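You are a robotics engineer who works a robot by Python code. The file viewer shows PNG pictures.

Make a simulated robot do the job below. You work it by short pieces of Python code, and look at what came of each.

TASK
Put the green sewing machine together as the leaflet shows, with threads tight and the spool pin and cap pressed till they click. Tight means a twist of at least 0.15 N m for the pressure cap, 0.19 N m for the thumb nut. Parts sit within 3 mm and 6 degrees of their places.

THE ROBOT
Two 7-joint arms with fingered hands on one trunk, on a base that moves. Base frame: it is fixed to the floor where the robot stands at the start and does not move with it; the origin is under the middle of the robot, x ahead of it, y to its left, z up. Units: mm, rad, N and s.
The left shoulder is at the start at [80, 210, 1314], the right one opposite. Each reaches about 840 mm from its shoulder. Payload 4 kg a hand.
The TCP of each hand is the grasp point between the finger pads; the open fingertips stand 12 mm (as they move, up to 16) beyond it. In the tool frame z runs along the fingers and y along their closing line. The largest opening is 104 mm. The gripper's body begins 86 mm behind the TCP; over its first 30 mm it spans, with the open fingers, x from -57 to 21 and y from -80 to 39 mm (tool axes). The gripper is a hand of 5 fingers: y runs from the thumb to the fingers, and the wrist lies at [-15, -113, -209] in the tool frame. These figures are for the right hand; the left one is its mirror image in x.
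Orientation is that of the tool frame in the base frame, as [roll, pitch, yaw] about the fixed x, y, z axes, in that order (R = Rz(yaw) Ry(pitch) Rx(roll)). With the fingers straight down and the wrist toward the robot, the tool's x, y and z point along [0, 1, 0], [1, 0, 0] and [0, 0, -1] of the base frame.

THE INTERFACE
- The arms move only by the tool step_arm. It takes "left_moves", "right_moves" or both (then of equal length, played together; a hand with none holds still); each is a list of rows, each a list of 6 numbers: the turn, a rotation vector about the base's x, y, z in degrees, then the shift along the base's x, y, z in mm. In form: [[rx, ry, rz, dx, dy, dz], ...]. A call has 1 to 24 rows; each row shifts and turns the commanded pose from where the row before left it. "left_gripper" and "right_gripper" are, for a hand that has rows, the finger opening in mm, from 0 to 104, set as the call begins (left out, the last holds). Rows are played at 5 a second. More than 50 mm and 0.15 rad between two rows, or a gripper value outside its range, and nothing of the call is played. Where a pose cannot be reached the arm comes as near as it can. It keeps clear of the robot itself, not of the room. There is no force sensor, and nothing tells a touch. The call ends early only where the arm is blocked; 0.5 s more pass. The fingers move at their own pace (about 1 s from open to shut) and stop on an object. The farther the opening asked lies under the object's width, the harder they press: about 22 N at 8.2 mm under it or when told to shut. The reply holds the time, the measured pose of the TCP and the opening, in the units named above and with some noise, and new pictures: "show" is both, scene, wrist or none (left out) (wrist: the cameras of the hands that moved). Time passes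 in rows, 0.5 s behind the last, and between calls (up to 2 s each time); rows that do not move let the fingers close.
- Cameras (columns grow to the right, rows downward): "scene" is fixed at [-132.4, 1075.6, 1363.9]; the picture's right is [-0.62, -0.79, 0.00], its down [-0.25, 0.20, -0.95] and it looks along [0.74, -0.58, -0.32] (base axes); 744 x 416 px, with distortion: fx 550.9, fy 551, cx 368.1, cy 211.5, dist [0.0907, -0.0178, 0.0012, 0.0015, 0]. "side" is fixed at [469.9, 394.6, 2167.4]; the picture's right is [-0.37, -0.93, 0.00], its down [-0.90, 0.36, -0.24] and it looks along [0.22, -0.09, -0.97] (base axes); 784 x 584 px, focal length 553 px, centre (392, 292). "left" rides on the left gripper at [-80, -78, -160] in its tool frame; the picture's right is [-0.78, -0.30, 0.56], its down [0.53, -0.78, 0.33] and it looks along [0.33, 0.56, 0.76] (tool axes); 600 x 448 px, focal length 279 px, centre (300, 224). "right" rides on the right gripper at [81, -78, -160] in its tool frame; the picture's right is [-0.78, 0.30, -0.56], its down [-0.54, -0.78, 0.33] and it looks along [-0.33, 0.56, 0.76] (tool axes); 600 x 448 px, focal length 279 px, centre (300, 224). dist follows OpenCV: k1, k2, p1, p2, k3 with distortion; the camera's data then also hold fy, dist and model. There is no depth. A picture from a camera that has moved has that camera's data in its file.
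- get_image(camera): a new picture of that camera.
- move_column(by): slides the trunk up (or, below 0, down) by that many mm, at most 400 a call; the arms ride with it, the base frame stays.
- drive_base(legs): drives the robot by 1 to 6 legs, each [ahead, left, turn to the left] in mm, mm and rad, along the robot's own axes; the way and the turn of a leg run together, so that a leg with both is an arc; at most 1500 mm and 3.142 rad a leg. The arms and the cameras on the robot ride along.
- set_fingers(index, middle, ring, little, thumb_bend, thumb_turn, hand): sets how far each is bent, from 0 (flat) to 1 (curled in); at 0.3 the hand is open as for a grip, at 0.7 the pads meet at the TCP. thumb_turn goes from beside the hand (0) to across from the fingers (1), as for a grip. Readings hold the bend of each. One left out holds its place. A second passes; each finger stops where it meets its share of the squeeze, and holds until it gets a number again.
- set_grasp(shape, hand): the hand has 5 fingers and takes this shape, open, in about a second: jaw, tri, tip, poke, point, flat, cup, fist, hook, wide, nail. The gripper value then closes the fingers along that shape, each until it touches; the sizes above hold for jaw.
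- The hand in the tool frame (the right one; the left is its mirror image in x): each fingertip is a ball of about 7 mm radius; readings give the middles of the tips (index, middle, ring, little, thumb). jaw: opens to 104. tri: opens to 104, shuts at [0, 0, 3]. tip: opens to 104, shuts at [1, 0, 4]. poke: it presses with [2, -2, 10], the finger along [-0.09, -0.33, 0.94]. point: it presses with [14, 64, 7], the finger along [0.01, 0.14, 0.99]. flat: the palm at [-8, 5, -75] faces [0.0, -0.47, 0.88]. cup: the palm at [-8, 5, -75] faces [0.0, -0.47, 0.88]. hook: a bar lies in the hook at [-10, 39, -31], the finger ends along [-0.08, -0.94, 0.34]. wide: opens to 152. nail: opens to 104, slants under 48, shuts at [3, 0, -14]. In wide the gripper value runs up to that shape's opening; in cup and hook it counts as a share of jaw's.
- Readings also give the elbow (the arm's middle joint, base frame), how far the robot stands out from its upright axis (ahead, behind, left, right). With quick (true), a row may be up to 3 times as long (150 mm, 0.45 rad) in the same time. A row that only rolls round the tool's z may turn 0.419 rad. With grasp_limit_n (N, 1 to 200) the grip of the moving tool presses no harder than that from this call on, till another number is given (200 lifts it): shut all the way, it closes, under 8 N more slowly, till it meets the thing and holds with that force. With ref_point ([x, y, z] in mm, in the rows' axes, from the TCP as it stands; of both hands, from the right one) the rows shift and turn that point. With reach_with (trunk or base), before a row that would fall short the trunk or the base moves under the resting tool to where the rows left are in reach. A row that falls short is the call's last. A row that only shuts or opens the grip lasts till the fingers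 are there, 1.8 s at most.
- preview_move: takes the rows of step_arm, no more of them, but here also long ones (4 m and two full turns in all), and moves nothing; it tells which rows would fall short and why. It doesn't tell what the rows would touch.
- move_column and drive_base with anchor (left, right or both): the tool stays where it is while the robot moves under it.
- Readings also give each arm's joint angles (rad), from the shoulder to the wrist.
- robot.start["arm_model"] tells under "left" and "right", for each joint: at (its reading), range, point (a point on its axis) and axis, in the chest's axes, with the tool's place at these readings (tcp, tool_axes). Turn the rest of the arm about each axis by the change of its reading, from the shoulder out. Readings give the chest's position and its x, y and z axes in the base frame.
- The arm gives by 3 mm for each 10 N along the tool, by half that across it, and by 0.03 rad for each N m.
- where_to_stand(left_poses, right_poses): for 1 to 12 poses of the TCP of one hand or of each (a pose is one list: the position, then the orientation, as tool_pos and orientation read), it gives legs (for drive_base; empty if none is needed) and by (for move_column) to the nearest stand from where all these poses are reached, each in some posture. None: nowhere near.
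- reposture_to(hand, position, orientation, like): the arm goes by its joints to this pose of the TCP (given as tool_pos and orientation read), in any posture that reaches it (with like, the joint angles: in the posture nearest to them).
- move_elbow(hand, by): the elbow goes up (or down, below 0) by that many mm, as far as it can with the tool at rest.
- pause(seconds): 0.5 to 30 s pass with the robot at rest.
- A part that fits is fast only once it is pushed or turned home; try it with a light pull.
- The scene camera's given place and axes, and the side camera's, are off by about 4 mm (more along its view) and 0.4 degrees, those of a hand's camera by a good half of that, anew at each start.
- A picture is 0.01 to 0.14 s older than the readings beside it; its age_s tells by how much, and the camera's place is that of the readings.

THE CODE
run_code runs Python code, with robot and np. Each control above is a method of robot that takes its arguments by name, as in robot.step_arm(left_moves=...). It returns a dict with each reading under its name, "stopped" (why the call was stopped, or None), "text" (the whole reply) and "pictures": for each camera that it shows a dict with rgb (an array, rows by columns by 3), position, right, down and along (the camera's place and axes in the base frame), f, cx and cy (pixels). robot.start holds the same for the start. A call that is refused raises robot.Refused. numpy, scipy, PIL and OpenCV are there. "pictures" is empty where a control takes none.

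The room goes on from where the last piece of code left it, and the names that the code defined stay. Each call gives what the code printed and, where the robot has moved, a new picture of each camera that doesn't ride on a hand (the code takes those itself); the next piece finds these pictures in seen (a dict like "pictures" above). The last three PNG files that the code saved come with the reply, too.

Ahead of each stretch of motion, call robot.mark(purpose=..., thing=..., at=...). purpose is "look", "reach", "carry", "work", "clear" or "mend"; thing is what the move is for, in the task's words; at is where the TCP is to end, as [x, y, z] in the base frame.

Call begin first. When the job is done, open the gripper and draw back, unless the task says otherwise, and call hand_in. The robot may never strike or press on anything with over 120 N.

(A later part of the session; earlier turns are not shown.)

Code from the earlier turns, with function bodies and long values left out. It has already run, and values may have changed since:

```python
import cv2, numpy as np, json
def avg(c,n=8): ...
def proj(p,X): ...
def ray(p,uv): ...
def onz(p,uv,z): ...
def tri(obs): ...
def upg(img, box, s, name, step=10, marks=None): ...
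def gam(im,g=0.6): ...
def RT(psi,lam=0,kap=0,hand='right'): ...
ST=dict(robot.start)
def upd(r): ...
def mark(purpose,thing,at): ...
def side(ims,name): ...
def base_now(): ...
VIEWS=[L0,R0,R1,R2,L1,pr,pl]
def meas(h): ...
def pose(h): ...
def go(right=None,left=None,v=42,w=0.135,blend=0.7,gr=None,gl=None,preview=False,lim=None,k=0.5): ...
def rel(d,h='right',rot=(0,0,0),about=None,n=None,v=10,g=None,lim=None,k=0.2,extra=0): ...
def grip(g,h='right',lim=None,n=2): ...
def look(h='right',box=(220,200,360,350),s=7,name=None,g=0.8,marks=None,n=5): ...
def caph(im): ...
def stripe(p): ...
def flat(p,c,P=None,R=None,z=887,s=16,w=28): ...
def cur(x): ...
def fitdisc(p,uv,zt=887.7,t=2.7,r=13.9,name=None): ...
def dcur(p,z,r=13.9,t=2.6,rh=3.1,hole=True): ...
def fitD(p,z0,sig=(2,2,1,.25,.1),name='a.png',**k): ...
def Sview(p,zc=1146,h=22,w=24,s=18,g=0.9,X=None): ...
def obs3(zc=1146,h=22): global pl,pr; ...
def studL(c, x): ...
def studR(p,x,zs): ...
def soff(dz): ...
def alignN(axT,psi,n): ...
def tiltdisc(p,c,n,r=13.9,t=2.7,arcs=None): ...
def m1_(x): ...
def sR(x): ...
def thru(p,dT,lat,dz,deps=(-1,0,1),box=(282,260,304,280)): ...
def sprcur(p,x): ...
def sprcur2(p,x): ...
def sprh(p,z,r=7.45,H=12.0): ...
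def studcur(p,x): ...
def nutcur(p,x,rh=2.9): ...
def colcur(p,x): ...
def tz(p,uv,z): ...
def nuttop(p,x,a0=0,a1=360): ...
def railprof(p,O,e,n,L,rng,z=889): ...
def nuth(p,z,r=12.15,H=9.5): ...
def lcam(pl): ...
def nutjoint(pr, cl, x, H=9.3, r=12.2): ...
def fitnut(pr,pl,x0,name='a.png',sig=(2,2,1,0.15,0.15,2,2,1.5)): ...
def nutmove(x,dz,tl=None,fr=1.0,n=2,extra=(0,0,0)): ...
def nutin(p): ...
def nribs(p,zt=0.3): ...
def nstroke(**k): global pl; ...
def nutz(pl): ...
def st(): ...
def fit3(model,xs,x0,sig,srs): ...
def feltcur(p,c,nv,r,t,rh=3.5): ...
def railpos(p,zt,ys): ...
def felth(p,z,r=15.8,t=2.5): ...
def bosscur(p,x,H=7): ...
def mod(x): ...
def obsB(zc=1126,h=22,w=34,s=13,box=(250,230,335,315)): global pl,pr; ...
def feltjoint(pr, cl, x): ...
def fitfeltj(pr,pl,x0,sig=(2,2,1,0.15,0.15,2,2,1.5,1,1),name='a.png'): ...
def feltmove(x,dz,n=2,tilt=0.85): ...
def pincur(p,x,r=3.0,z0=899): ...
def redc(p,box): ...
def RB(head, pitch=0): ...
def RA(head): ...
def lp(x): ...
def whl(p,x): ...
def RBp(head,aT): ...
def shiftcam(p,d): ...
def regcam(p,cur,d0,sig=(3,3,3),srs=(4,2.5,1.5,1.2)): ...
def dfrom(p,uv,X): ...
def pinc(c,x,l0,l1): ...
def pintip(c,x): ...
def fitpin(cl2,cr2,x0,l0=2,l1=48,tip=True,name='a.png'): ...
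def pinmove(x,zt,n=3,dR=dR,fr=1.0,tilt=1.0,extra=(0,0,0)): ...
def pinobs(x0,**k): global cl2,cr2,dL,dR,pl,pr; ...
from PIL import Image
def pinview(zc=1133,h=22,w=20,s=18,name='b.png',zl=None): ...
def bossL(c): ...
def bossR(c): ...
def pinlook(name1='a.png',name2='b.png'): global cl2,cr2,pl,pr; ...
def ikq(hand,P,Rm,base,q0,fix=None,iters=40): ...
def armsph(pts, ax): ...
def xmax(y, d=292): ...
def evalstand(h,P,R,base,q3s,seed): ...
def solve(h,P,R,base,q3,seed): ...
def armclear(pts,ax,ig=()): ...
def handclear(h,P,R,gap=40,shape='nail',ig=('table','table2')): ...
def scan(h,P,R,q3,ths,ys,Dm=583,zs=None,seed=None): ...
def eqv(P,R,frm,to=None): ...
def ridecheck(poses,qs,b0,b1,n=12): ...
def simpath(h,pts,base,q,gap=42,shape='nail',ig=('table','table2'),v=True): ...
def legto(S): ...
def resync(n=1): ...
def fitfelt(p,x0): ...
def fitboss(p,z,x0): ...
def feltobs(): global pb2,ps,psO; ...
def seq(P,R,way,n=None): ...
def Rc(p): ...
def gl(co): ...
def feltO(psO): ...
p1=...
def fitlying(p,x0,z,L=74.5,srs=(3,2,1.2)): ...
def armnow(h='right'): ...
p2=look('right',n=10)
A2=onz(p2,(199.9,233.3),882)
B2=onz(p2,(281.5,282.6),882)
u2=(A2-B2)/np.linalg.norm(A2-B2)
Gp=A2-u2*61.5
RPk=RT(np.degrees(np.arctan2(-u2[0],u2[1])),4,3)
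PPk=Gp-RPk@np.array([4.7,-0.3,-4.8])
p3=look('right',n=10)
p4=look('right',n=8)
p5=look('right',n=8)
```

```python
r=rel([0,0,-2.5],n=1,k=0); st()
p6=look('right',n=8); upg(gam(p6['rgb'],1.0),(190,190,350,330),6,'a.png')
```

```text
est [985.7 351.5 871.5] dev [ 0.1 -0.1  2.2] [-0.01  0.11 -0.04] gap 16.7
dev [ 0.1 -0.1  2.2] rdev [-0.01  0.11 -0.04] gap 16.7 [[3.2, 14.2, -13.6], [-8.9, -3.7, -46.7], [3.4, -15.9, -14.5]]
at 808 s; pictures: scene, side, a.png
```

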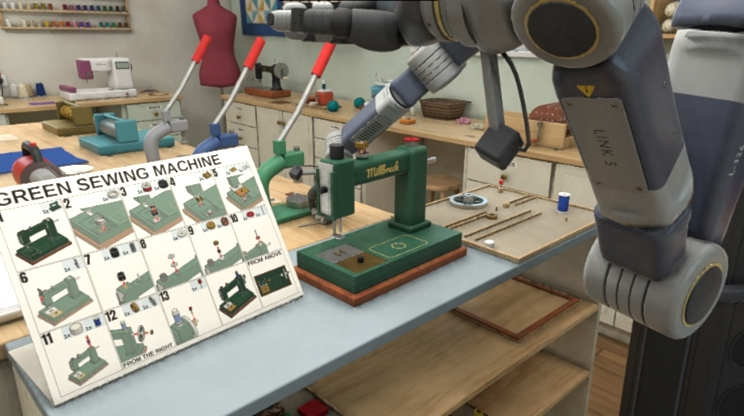

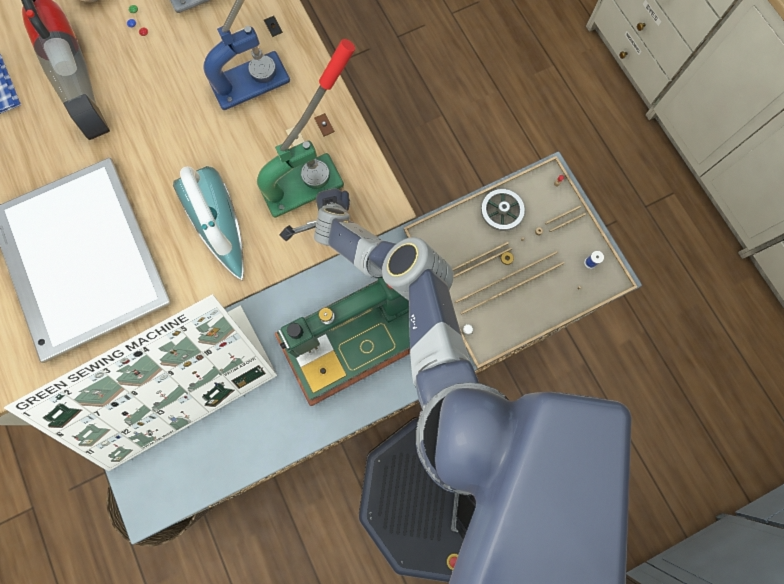

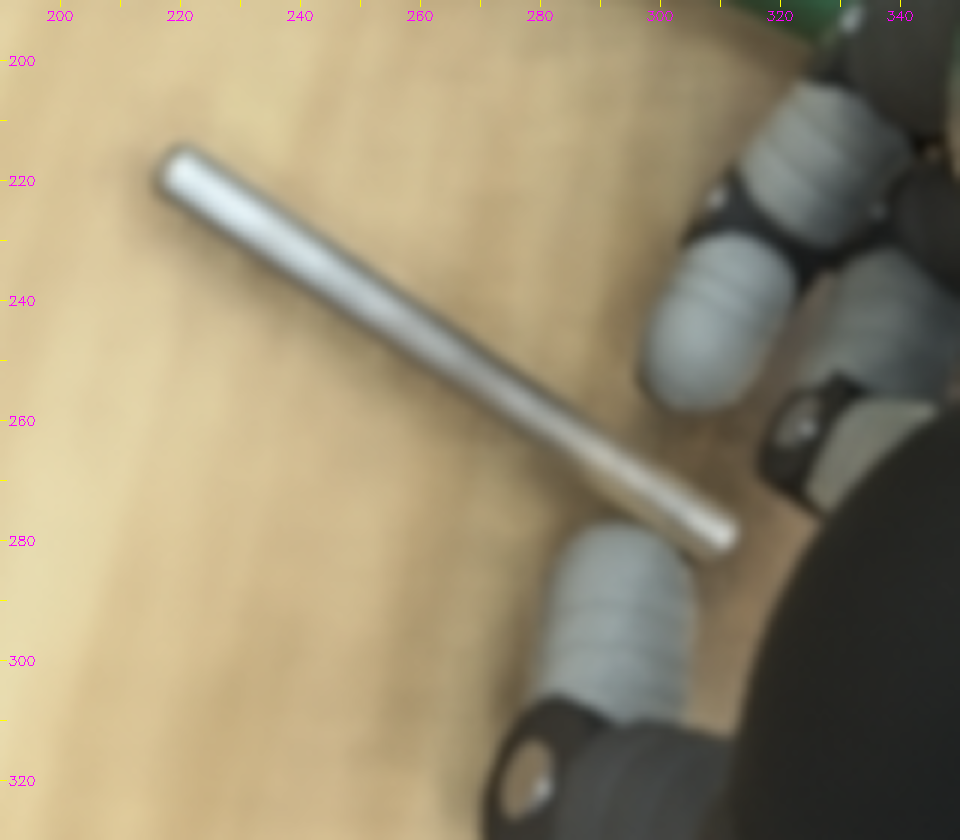

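```python
r=grip(0,lim=6,n=3); st()
p7=look('right',n=8); upg(gam(p7['rgb'],1.0),(190,190,350,330),6,'a.png')
```

```text
gap 3.5 tips [4.3, 5.6, -14.7] [3.0, -11.2, -16.0] dev [-0.1  0.1  1.7]
dev [-0.1  0.1  1.7] rdev [ 0.01  0.08 -0.14] gap 3.5 [[4.3, 5.6, -14.7], [-8.0, -3.4, -55.6], [3.0, -11.2, -16.0]]
at 810 s; pictures: scene, side, a.png
```

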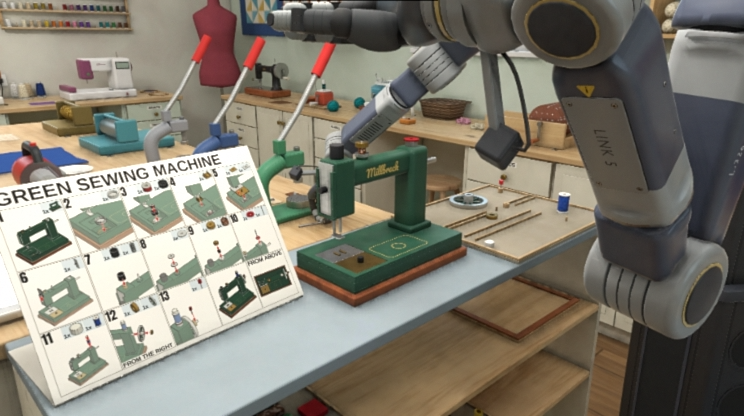

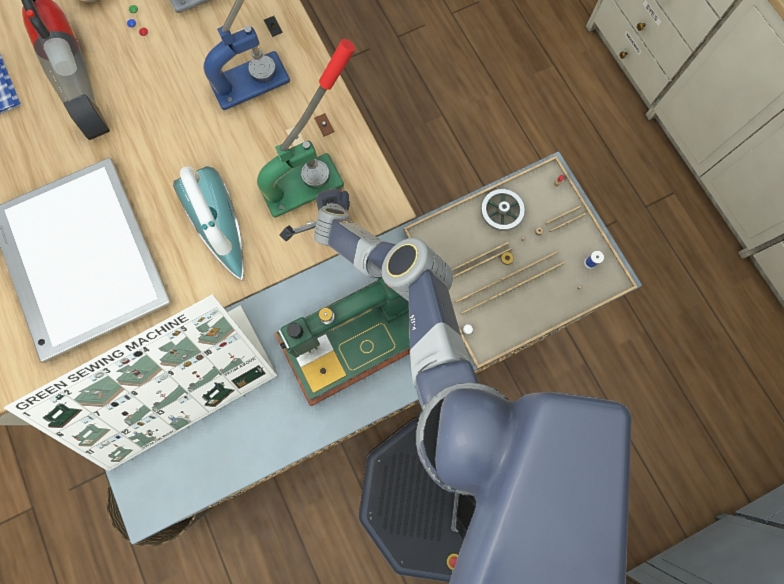

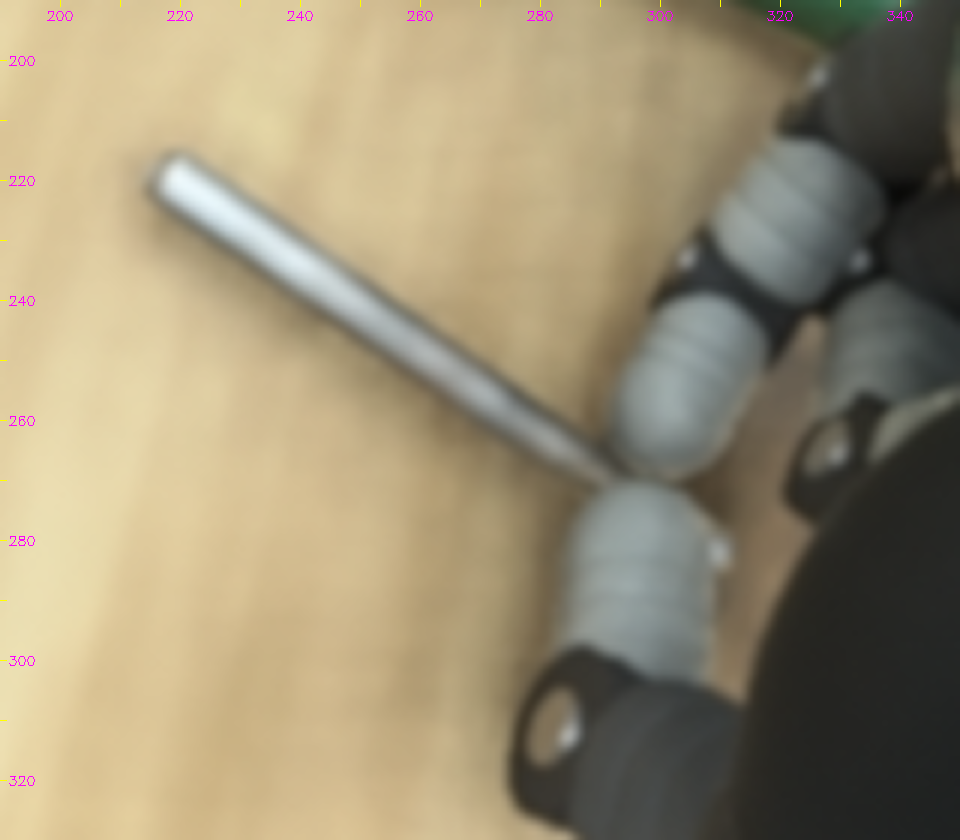

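```python
r=rel([0,0,18],n=3,k=0.5,extra=2); st()
p8=look('right',n=8); upg(gam(p8['rgb'],1.0),(190,190,350,330),6,'a.png')
```

```text
est [985.3 351.3 889. ] dev [-0.7 -0.3 -1. ] [-0.08  0.19  0.01] gap 1.2
dev [-0.4 -0.2 -0.5] rdev [-0.04  0.09  0.01] gap 1.2 [[3.4, 4.5, -14.5], [-7.2, -1.2, -58.1], [2.1, -10.2, -14.7]]
at 811 s; pictures: scene, side, a.png
```

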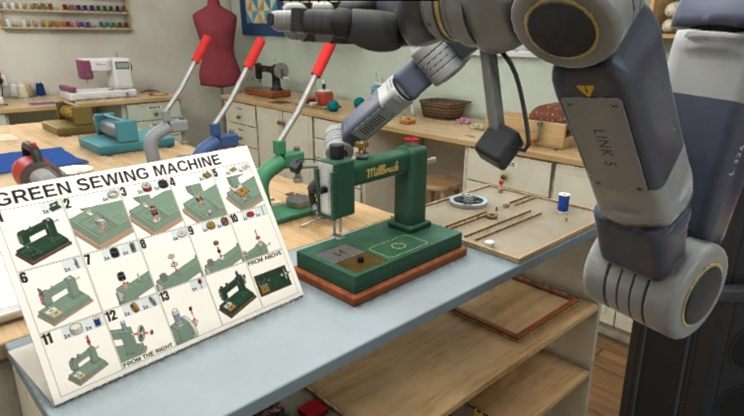

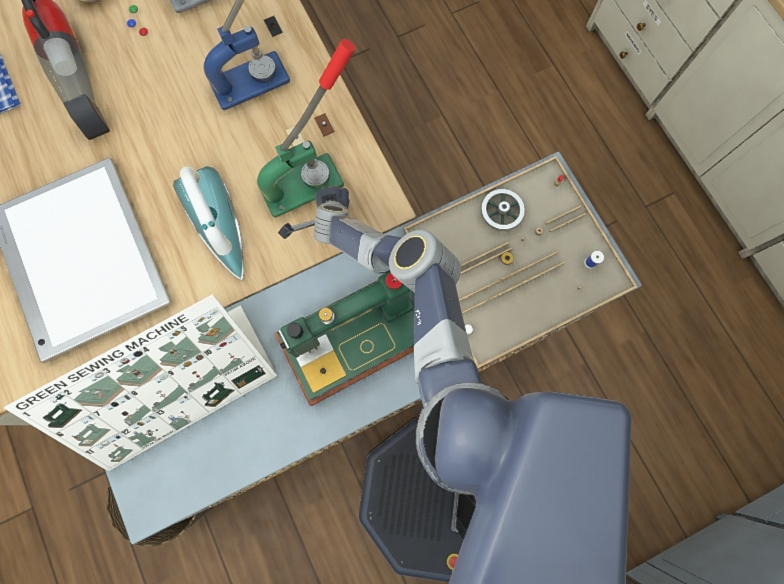

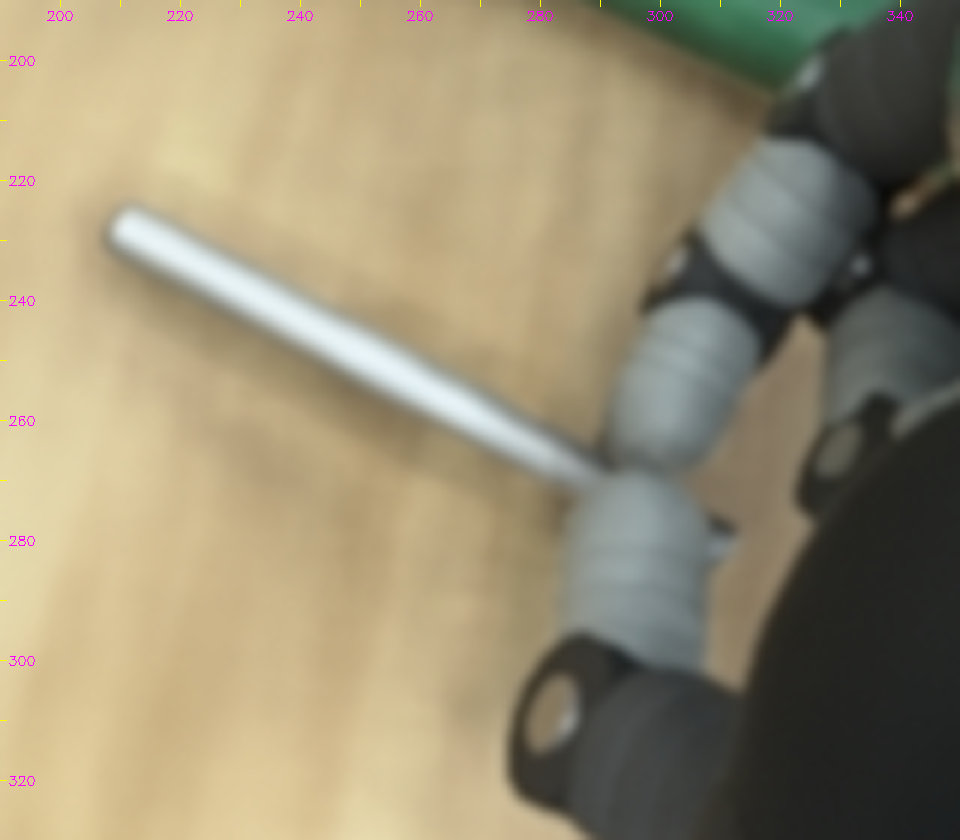

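```python
def endT(p,uv,pin,L):
    P_,R_=p['tool']; o=R_.T@(p['position']-P_); d=R_.T@ray(p,uv); d/=np.linalg.norm(d); w=o-pin; b=w@d; disc=b*b-(w@w-L*L)
    return [(o+d*(-b+s*np.sqrt(max(disc,0)))).round(1) for s in (-1,1)]
for p,uv in ((p7,(216.5,218.3)),(p8,(209.3,227.3))):
    P_,R_=p['tool']; Pm=meas('right')[0] if p is p8 else P_+[0,0,1.7]
    X=onz(p,uv,882-(Pm-P_)[2]); print('on table ->',((X-P_)@R_).round(1),X.round(1),endT(p,uv,np.array([4.7,-1.5,-7.7]),61.5))
iv=[i for i,v in enumerate(VIEWS) if 'tips' in v and abs(v['tool'][0][0]-827)<3 and abs(v['tool'][0][1]+128)<3]; print(iv)
ims=[upg(gam(VIEWS[i]['rgb'],0.9),(195,200,335,310),4,None) for i in iv[2:]]+[upg(gam(p['rgb'],0.9),(195,200,335,310),4,None) for p in (p7,p8)]
Image.fromarray(np.vstack([np.hstack(ims[:3]),np.hstack(ims[3:6])])).save('a.png')
pc_=avg('scene',16); upg(pc_['rgb'],(280,190,350,245),16,'b.png')
```

```text
on table -> [ 66.3  -1.5 -13.4] [994.7 417.9 880.3] [array([ 66.1,  -0.5, -11.3]), array([64.7,  6.9,  2.7])]
on table -> [65.7 -1.4  1.9] [993.4 416.2 882.5] [array([66. , -3. , -1.4]), array([66. , -3. , -1.4])]
[387, 388, 389, 390, 391, 392]
at 811 s; pictures: a.png, b.png
```

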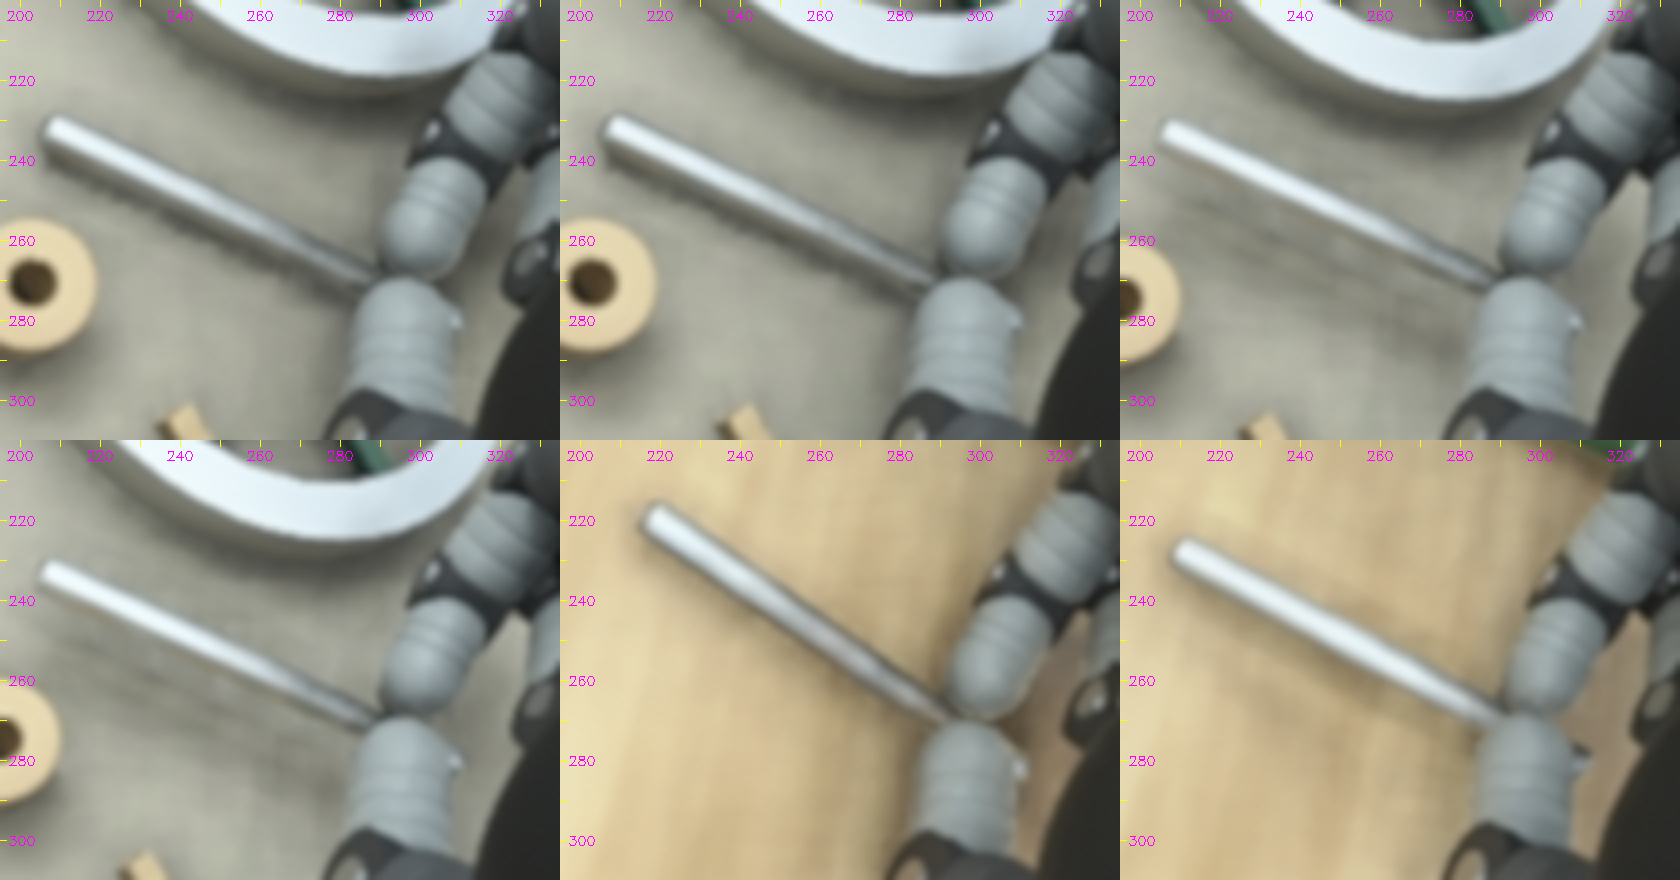

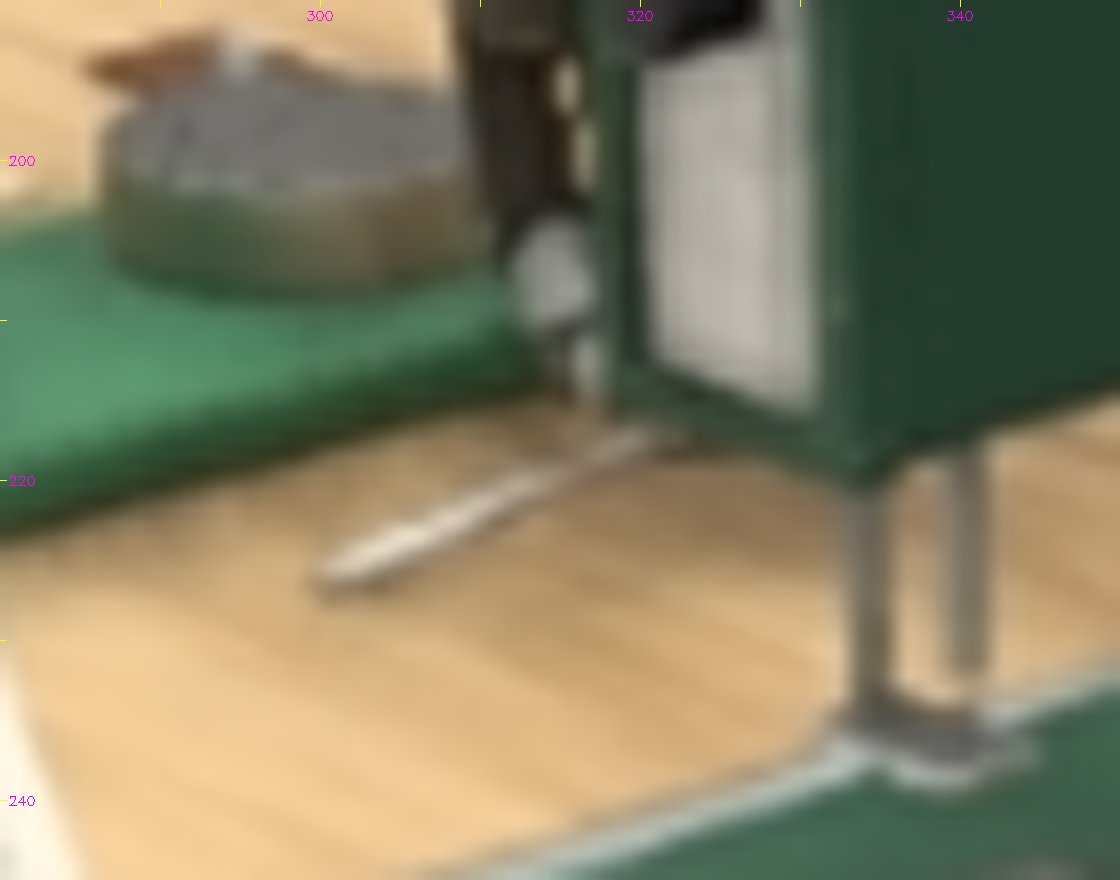

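```python
P_,R_=pose('right'); g0=P_+R_@np.array([4.7,-1.5,-4.8]); print(g0)
Rn_=RT(np.degrees(np.arctan2(-u2[0],u2[1])),1,0)
g1=g0+u2*19; g1[2]=879.0; Pn_=g1-Rn_@np.array([4.7,-1.5,-4.8]); print(Pn_)
simpath('right',seq(P_,R_,[(Pn_,Rn_),(Pn_-[0,0,4],Rn_)],6),base_now(),ST['right_joint angles'],gap=16)
mark('mend','spool pin',Pn_)
r=rel([0,0,-15.5],n=3,k=0); st()
p9=look('right',n=8); upg(gam(p9['rgb'],1.0),(190,190,350,330),6,'a.png')
```

```text
[984.804 356.473 893.546]
[988.383 370.313 874.283]
arm (23.5, 'fore', 'boss', 5) hand (10.4, 'index', 'pressbase', 5) ikerr 0.0001 margin 0.37 q [ 1.14  1.   -2.11  0.41  0.93 -0.43  1.28] elb [ 677.  273. 1282.]
est [985.3 351.3 873.5] dev [-0.7 -0.1  0.5] [ 0.05  0.07 -0.  ] gap 1.2
dev [-0.7 -0.1  0.5] rdev [ 0.05  0.07 -0.  ] gap 1.2 [[4.8, 4.9, -15.1], [-7.2, -1.2, -58.1], [2.1, -10.2, -14.7]]
at 812 s; pictures: scene, side, a.png
```

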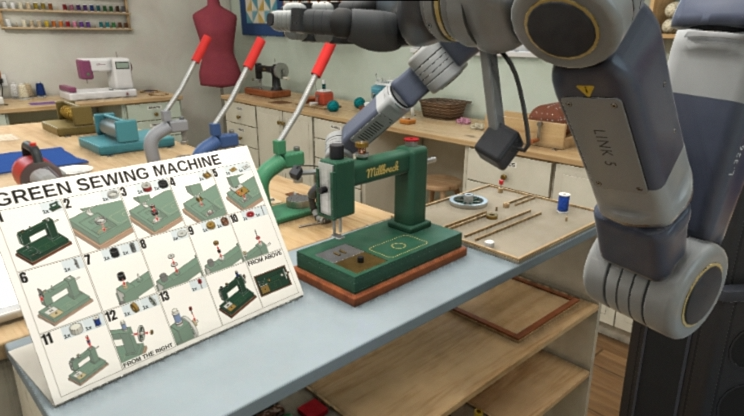

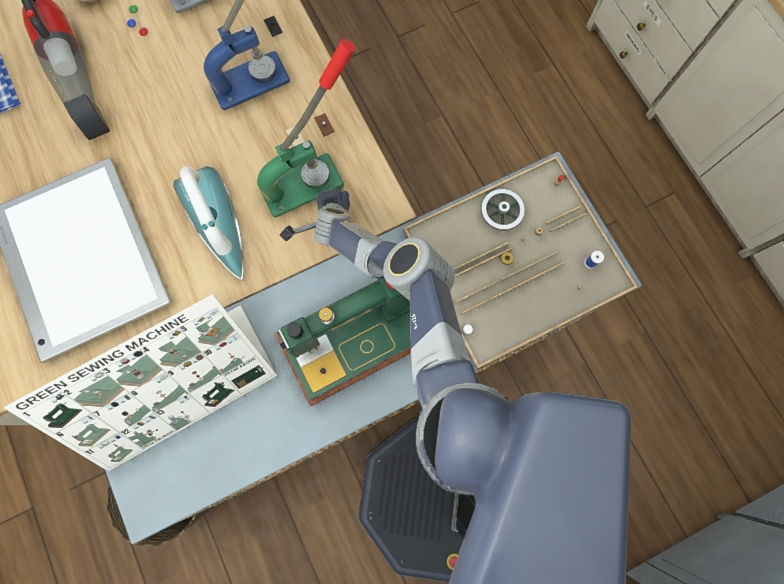

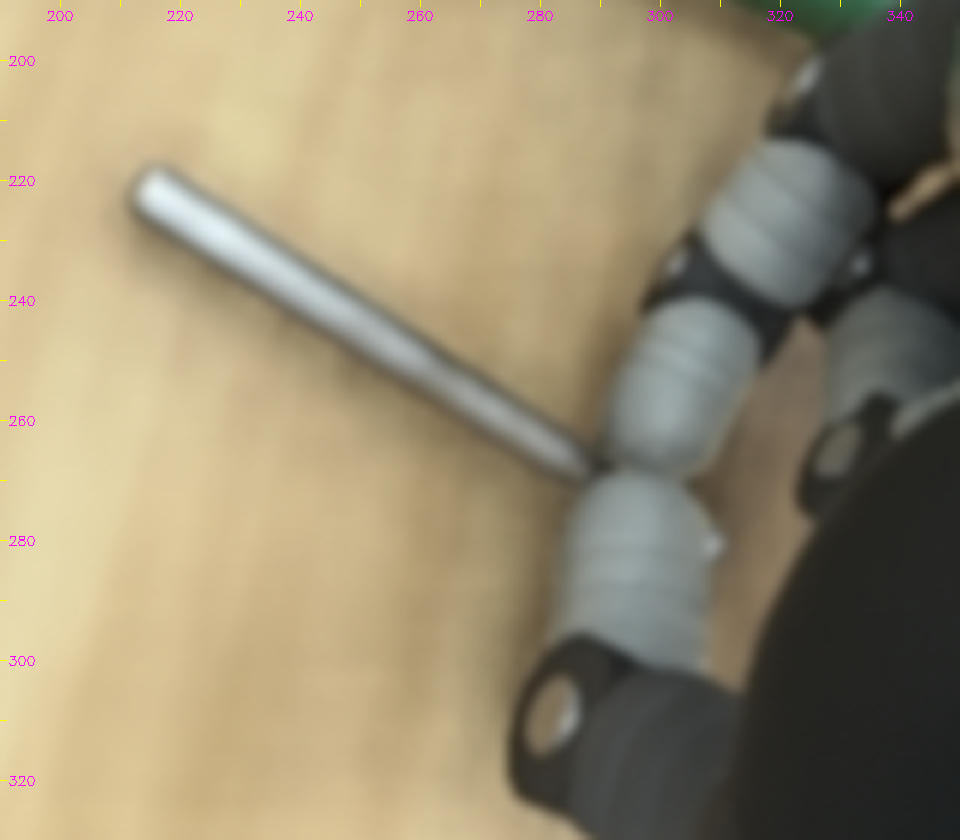

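```python
r=grip(14,n=2)
Rn_=RT(np.degrees(np.arctan2(-u2[0],u2[1])),3,0.5)
g1=g0+u2*20; g1[2]=879.0; Pn_=g1-Rn_@np.array([4.7,-1.5,-4.8]); Pn_[2]=874.5
P_,R_=pose('right')
r=go(right=[(P_+[0,0,2.5],R_,4),(Pn_+[0,0,1.5],Rn_,10)],k=0); st(); armnow()
p9=look('right',n=8); upg(gam(p9['rgb'],1.0),(190,190,350,330),6,'a.png')
```

```text
gap 13.6 tips [2.5, 14.2, -13.9] [3.5, -14.8, -15.6] dev [-0.6  0.4  0.5]
right n 5 at [987.4 371.9 876.1] err [-1.   0.8  0.1] [ 0.16 -0.16  0.19] gap 13.6 q [ 1.16  1.05 -2.16  0.48  0.93 -0.48  1.32] elb [ 683.  271. 1296.]
dev [-1.   0.8  0.1] rdev [ 0.16 -0.16  0.19] gap 13.6 [[2.9, 15.7, -13.2], [-8.3, -4.1, -47.1], [3.5, -14.8, -15.6]]
(32.8, 'fore', 'boss') [201.1, 348.5, 1431.5]
at 816 s; pictures: scene, side, a.png
```

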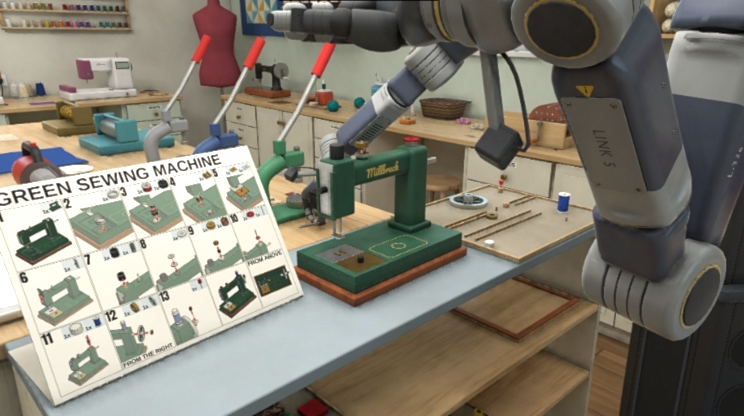

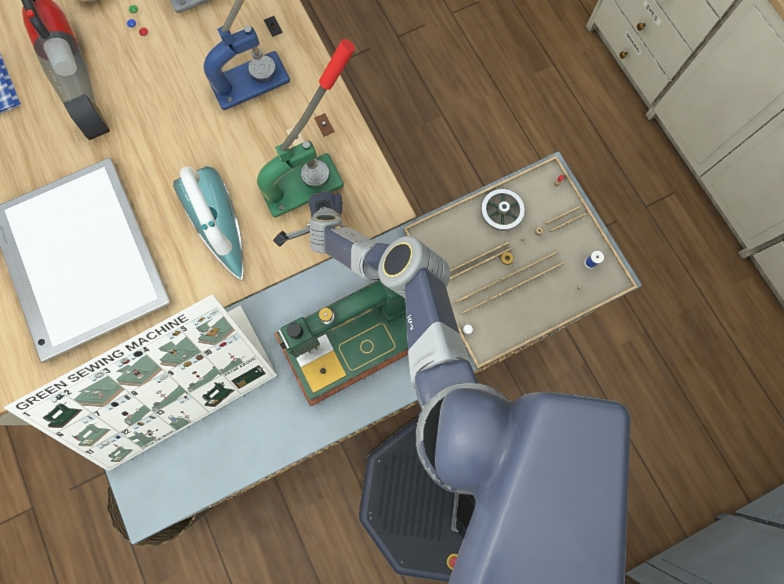

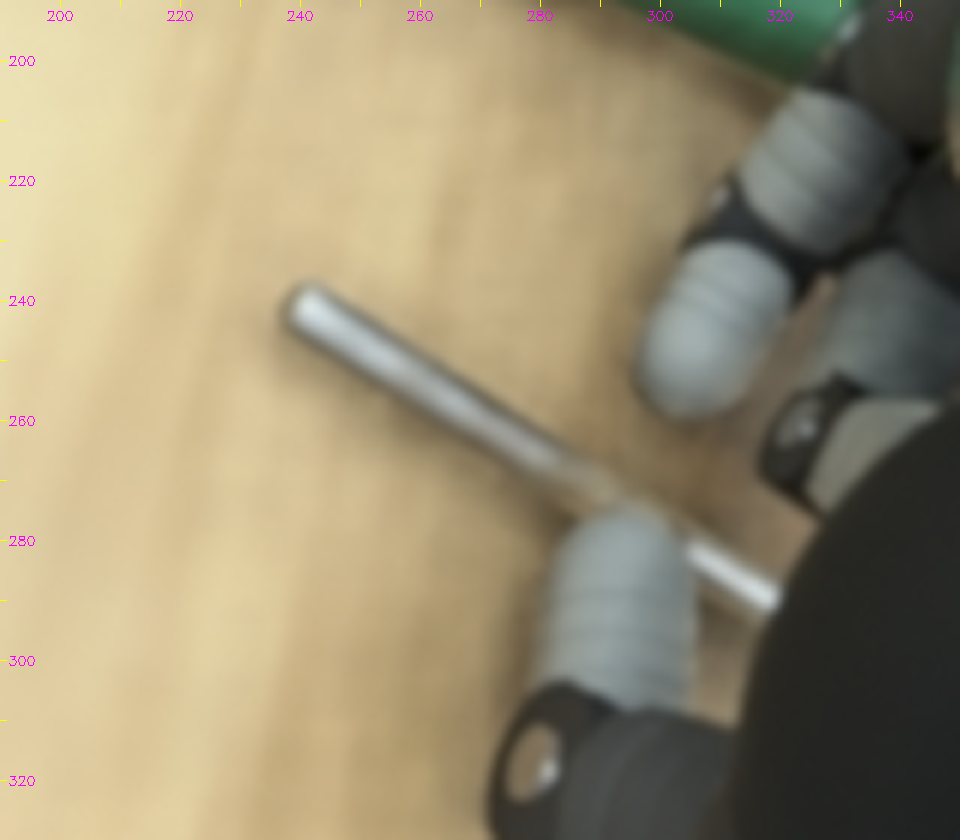

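```python
P_,R_=p9['tool']; X=onz(p9,(238.5,239.8),882); print(((X-P_)@R_).round(1))
r=rel([0,0,-4.0],n=2,k=0); st()
r=grip(0,lim=6,n=3); st()
p10=look('right',n=8)
r=rel([0,0,-2.0],n=1,k=0); st()
p11=look('right',n=8); side([upg(gam(p['rgb'],1.0),(220,210,340,320),6,None) for p in (p10,p11)],'a.png')
```

```text
[48.3 -3.5 -8.5]
est [988.5 371.1 872. ] dev [-1.   0.6  1.8] [ 0.06 -0.1   0.27] gap 13.7
dev [-1.   0.6  1.8] rdev [ 0.06 -0.1   0.27] gap 13.7 [[2.9, 15.7, -13.2], [-8.3, -4.1, -47.1], [3.5, -14.8, -15.6]]
gap 2.2 tips [3.9, 6.5, -13.7] [3.1, -10.6, -15.7] dev [-1.2 -0.   1.3]
dev [-1.2 -0.   1.3] rdev [ 0.08 -0.17  0.24] gap 2.2 [[3.9, 6.5, -13.7], [-7.3, -3.7, -54.5], [3.1, -10.6, -15.7]]
est [988.5 371.1 870. ] dev [-0.1  0.   2.7] [ 0.13 -0.32  0.14] gap 2.5
dev [-0.1  0.   2.7] rdev [ 0.13 -0.32  0.14] gap 2.5 [[3.9, 6.5, -13.7], [-8.4, -2.9, -57.6], [3.1, -10.6, -15.7]]
at 819 s; pictures: scene, side, a.png
```

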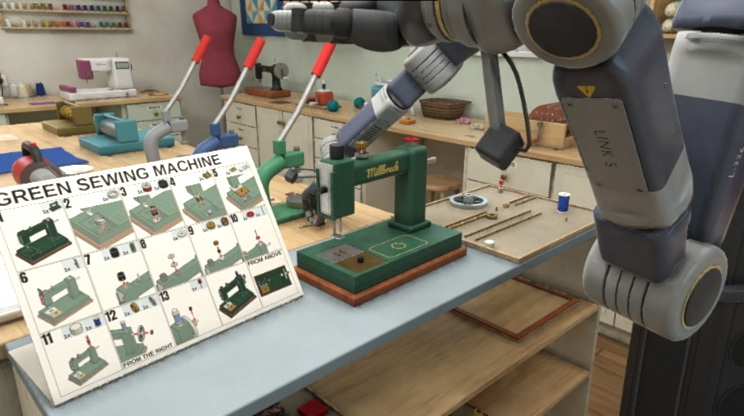

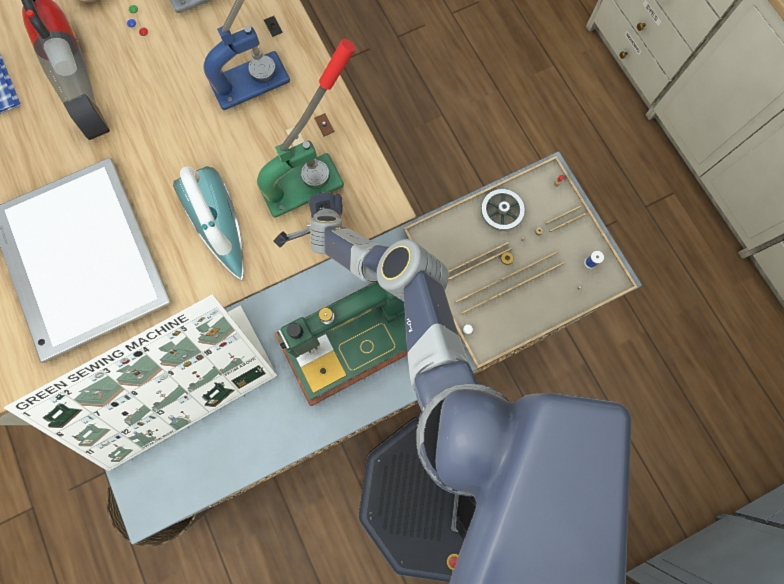

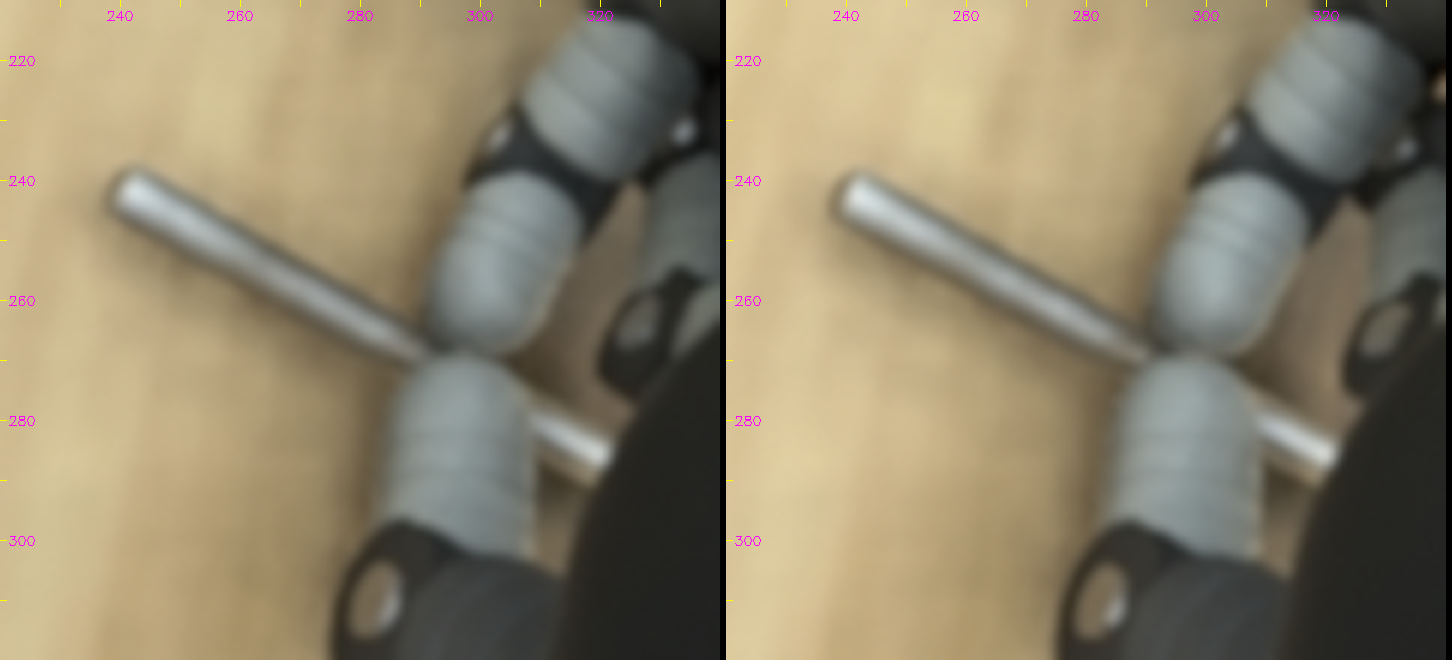

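```python
r=rel([0,0,20],n=3,k=0.5,extra=1); st()
p12=look('right',n=8)
r=upd(robot.pause(seconds=1.5)); st()
p13=look('right',n=8); side([upg(gam(p['rgb'],1.0),(220,210,340,320),6,None) for p in (p12,p13)],'a.png')
pc_=avg('scene',16); upg(pc_['rgb'],(280,190,350,245),12,'b.png')
```

```text
est [988.2 371.6 890.5] dev [-0.5  0.9  0.9] [ 0.02 -0.15  0.28] gap 2.3
dev [-0.3  0.4  0.5] rdev [ 0.01 -0.08  0.14] gap 2.3 [[3.9, 6.5, -13.7], [-8.4, -2.9, -57.6], [1.6, -11.6, -15.6]]
dev [-0.7  0.3  0.4] rdev [ 0.02 -0.07  0.14] gap 1.8 [[3.9, 6.5, -13.7], [-8.4, -2.9, -57.6], [3.4, -11.4, -16.0]]
at 822 s; pictures: scene, side, a.png, b.png
```

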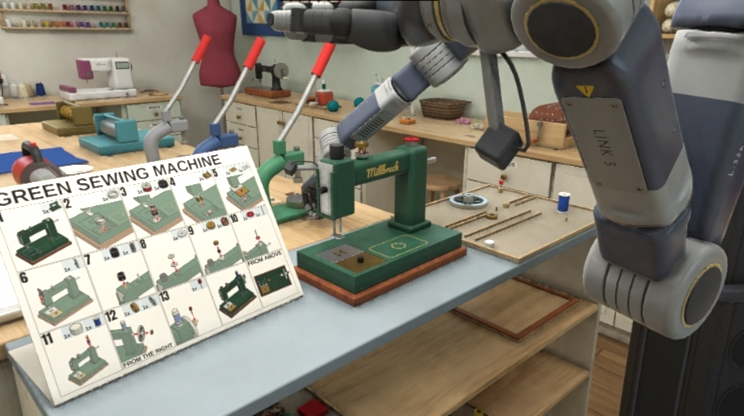

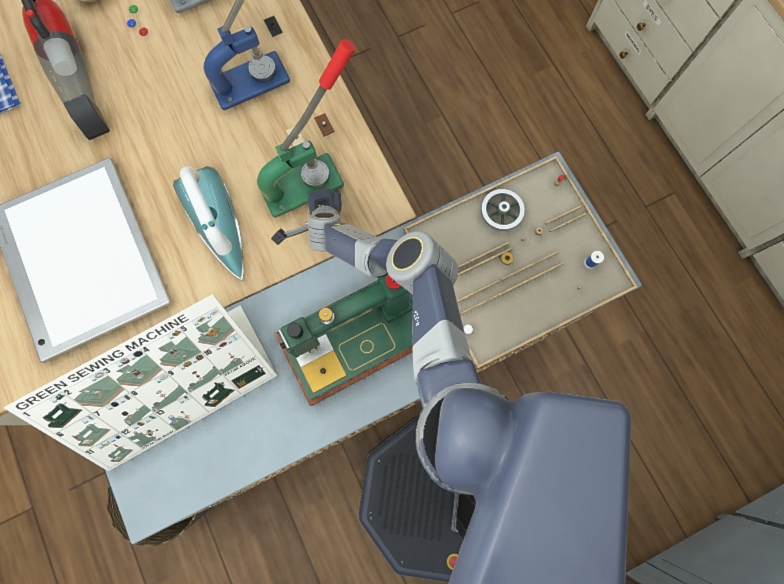

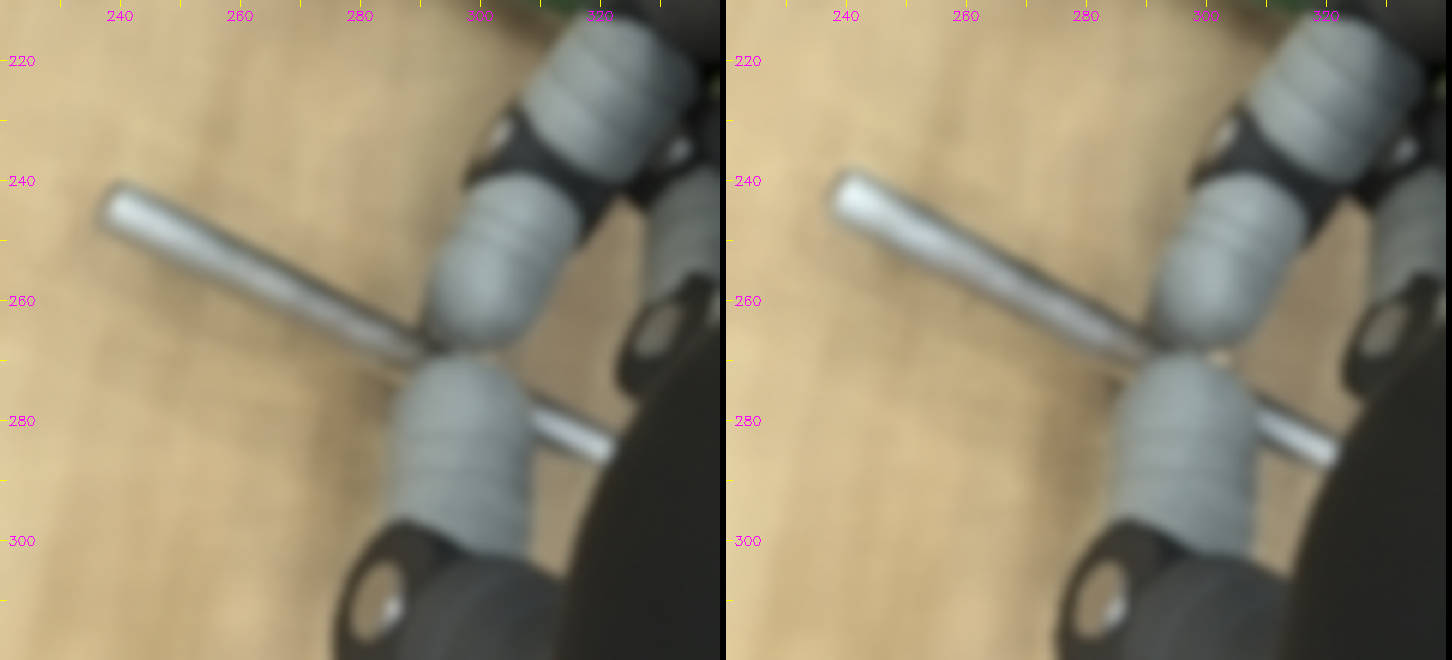

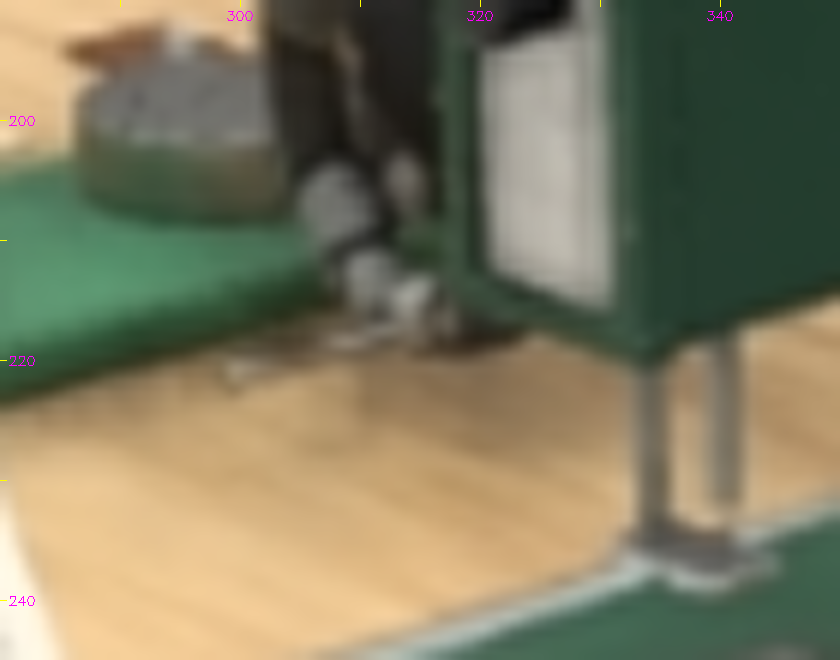

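```python
L_p=[p13]
for i in range(2):
    r=upd(robot.pause(seconds=1.5)); st(); L_p.append(look('right',n=8))
side([upg(gam(p['rgb'],1.0),(230,225,330,305),5,None) for p in L_p],'a.png')
d_=np.abs(L_p[2]['f32']-L_p[1]['f32'])[225:305,230:330].mean(2); print(d_.max(),np.abs(L_p[1]['f32']-L_p[0]['f32'])[225:305,230:330].mean(2).max())
```

```text
dev [-0.7  0.3  0.4] rdev [ 0.02 -0.07  0.14] gap 1.8 [[3.9, 6.5, -13.7], [-8.4, -2.9, -57.6], [3.4, -11.4, -16.0]]
dev [-0.7  0.3  0.4] rdev [ 0.02 -0.07  0.14] gap 1.8 [[3.9, 6.5, -13.7], [-8.4, -2.9, -57.6], [3.4, -11.4, -16.0]]
6.4583335 8.166667
at 825 s; pictures: scene, side, a.png
```

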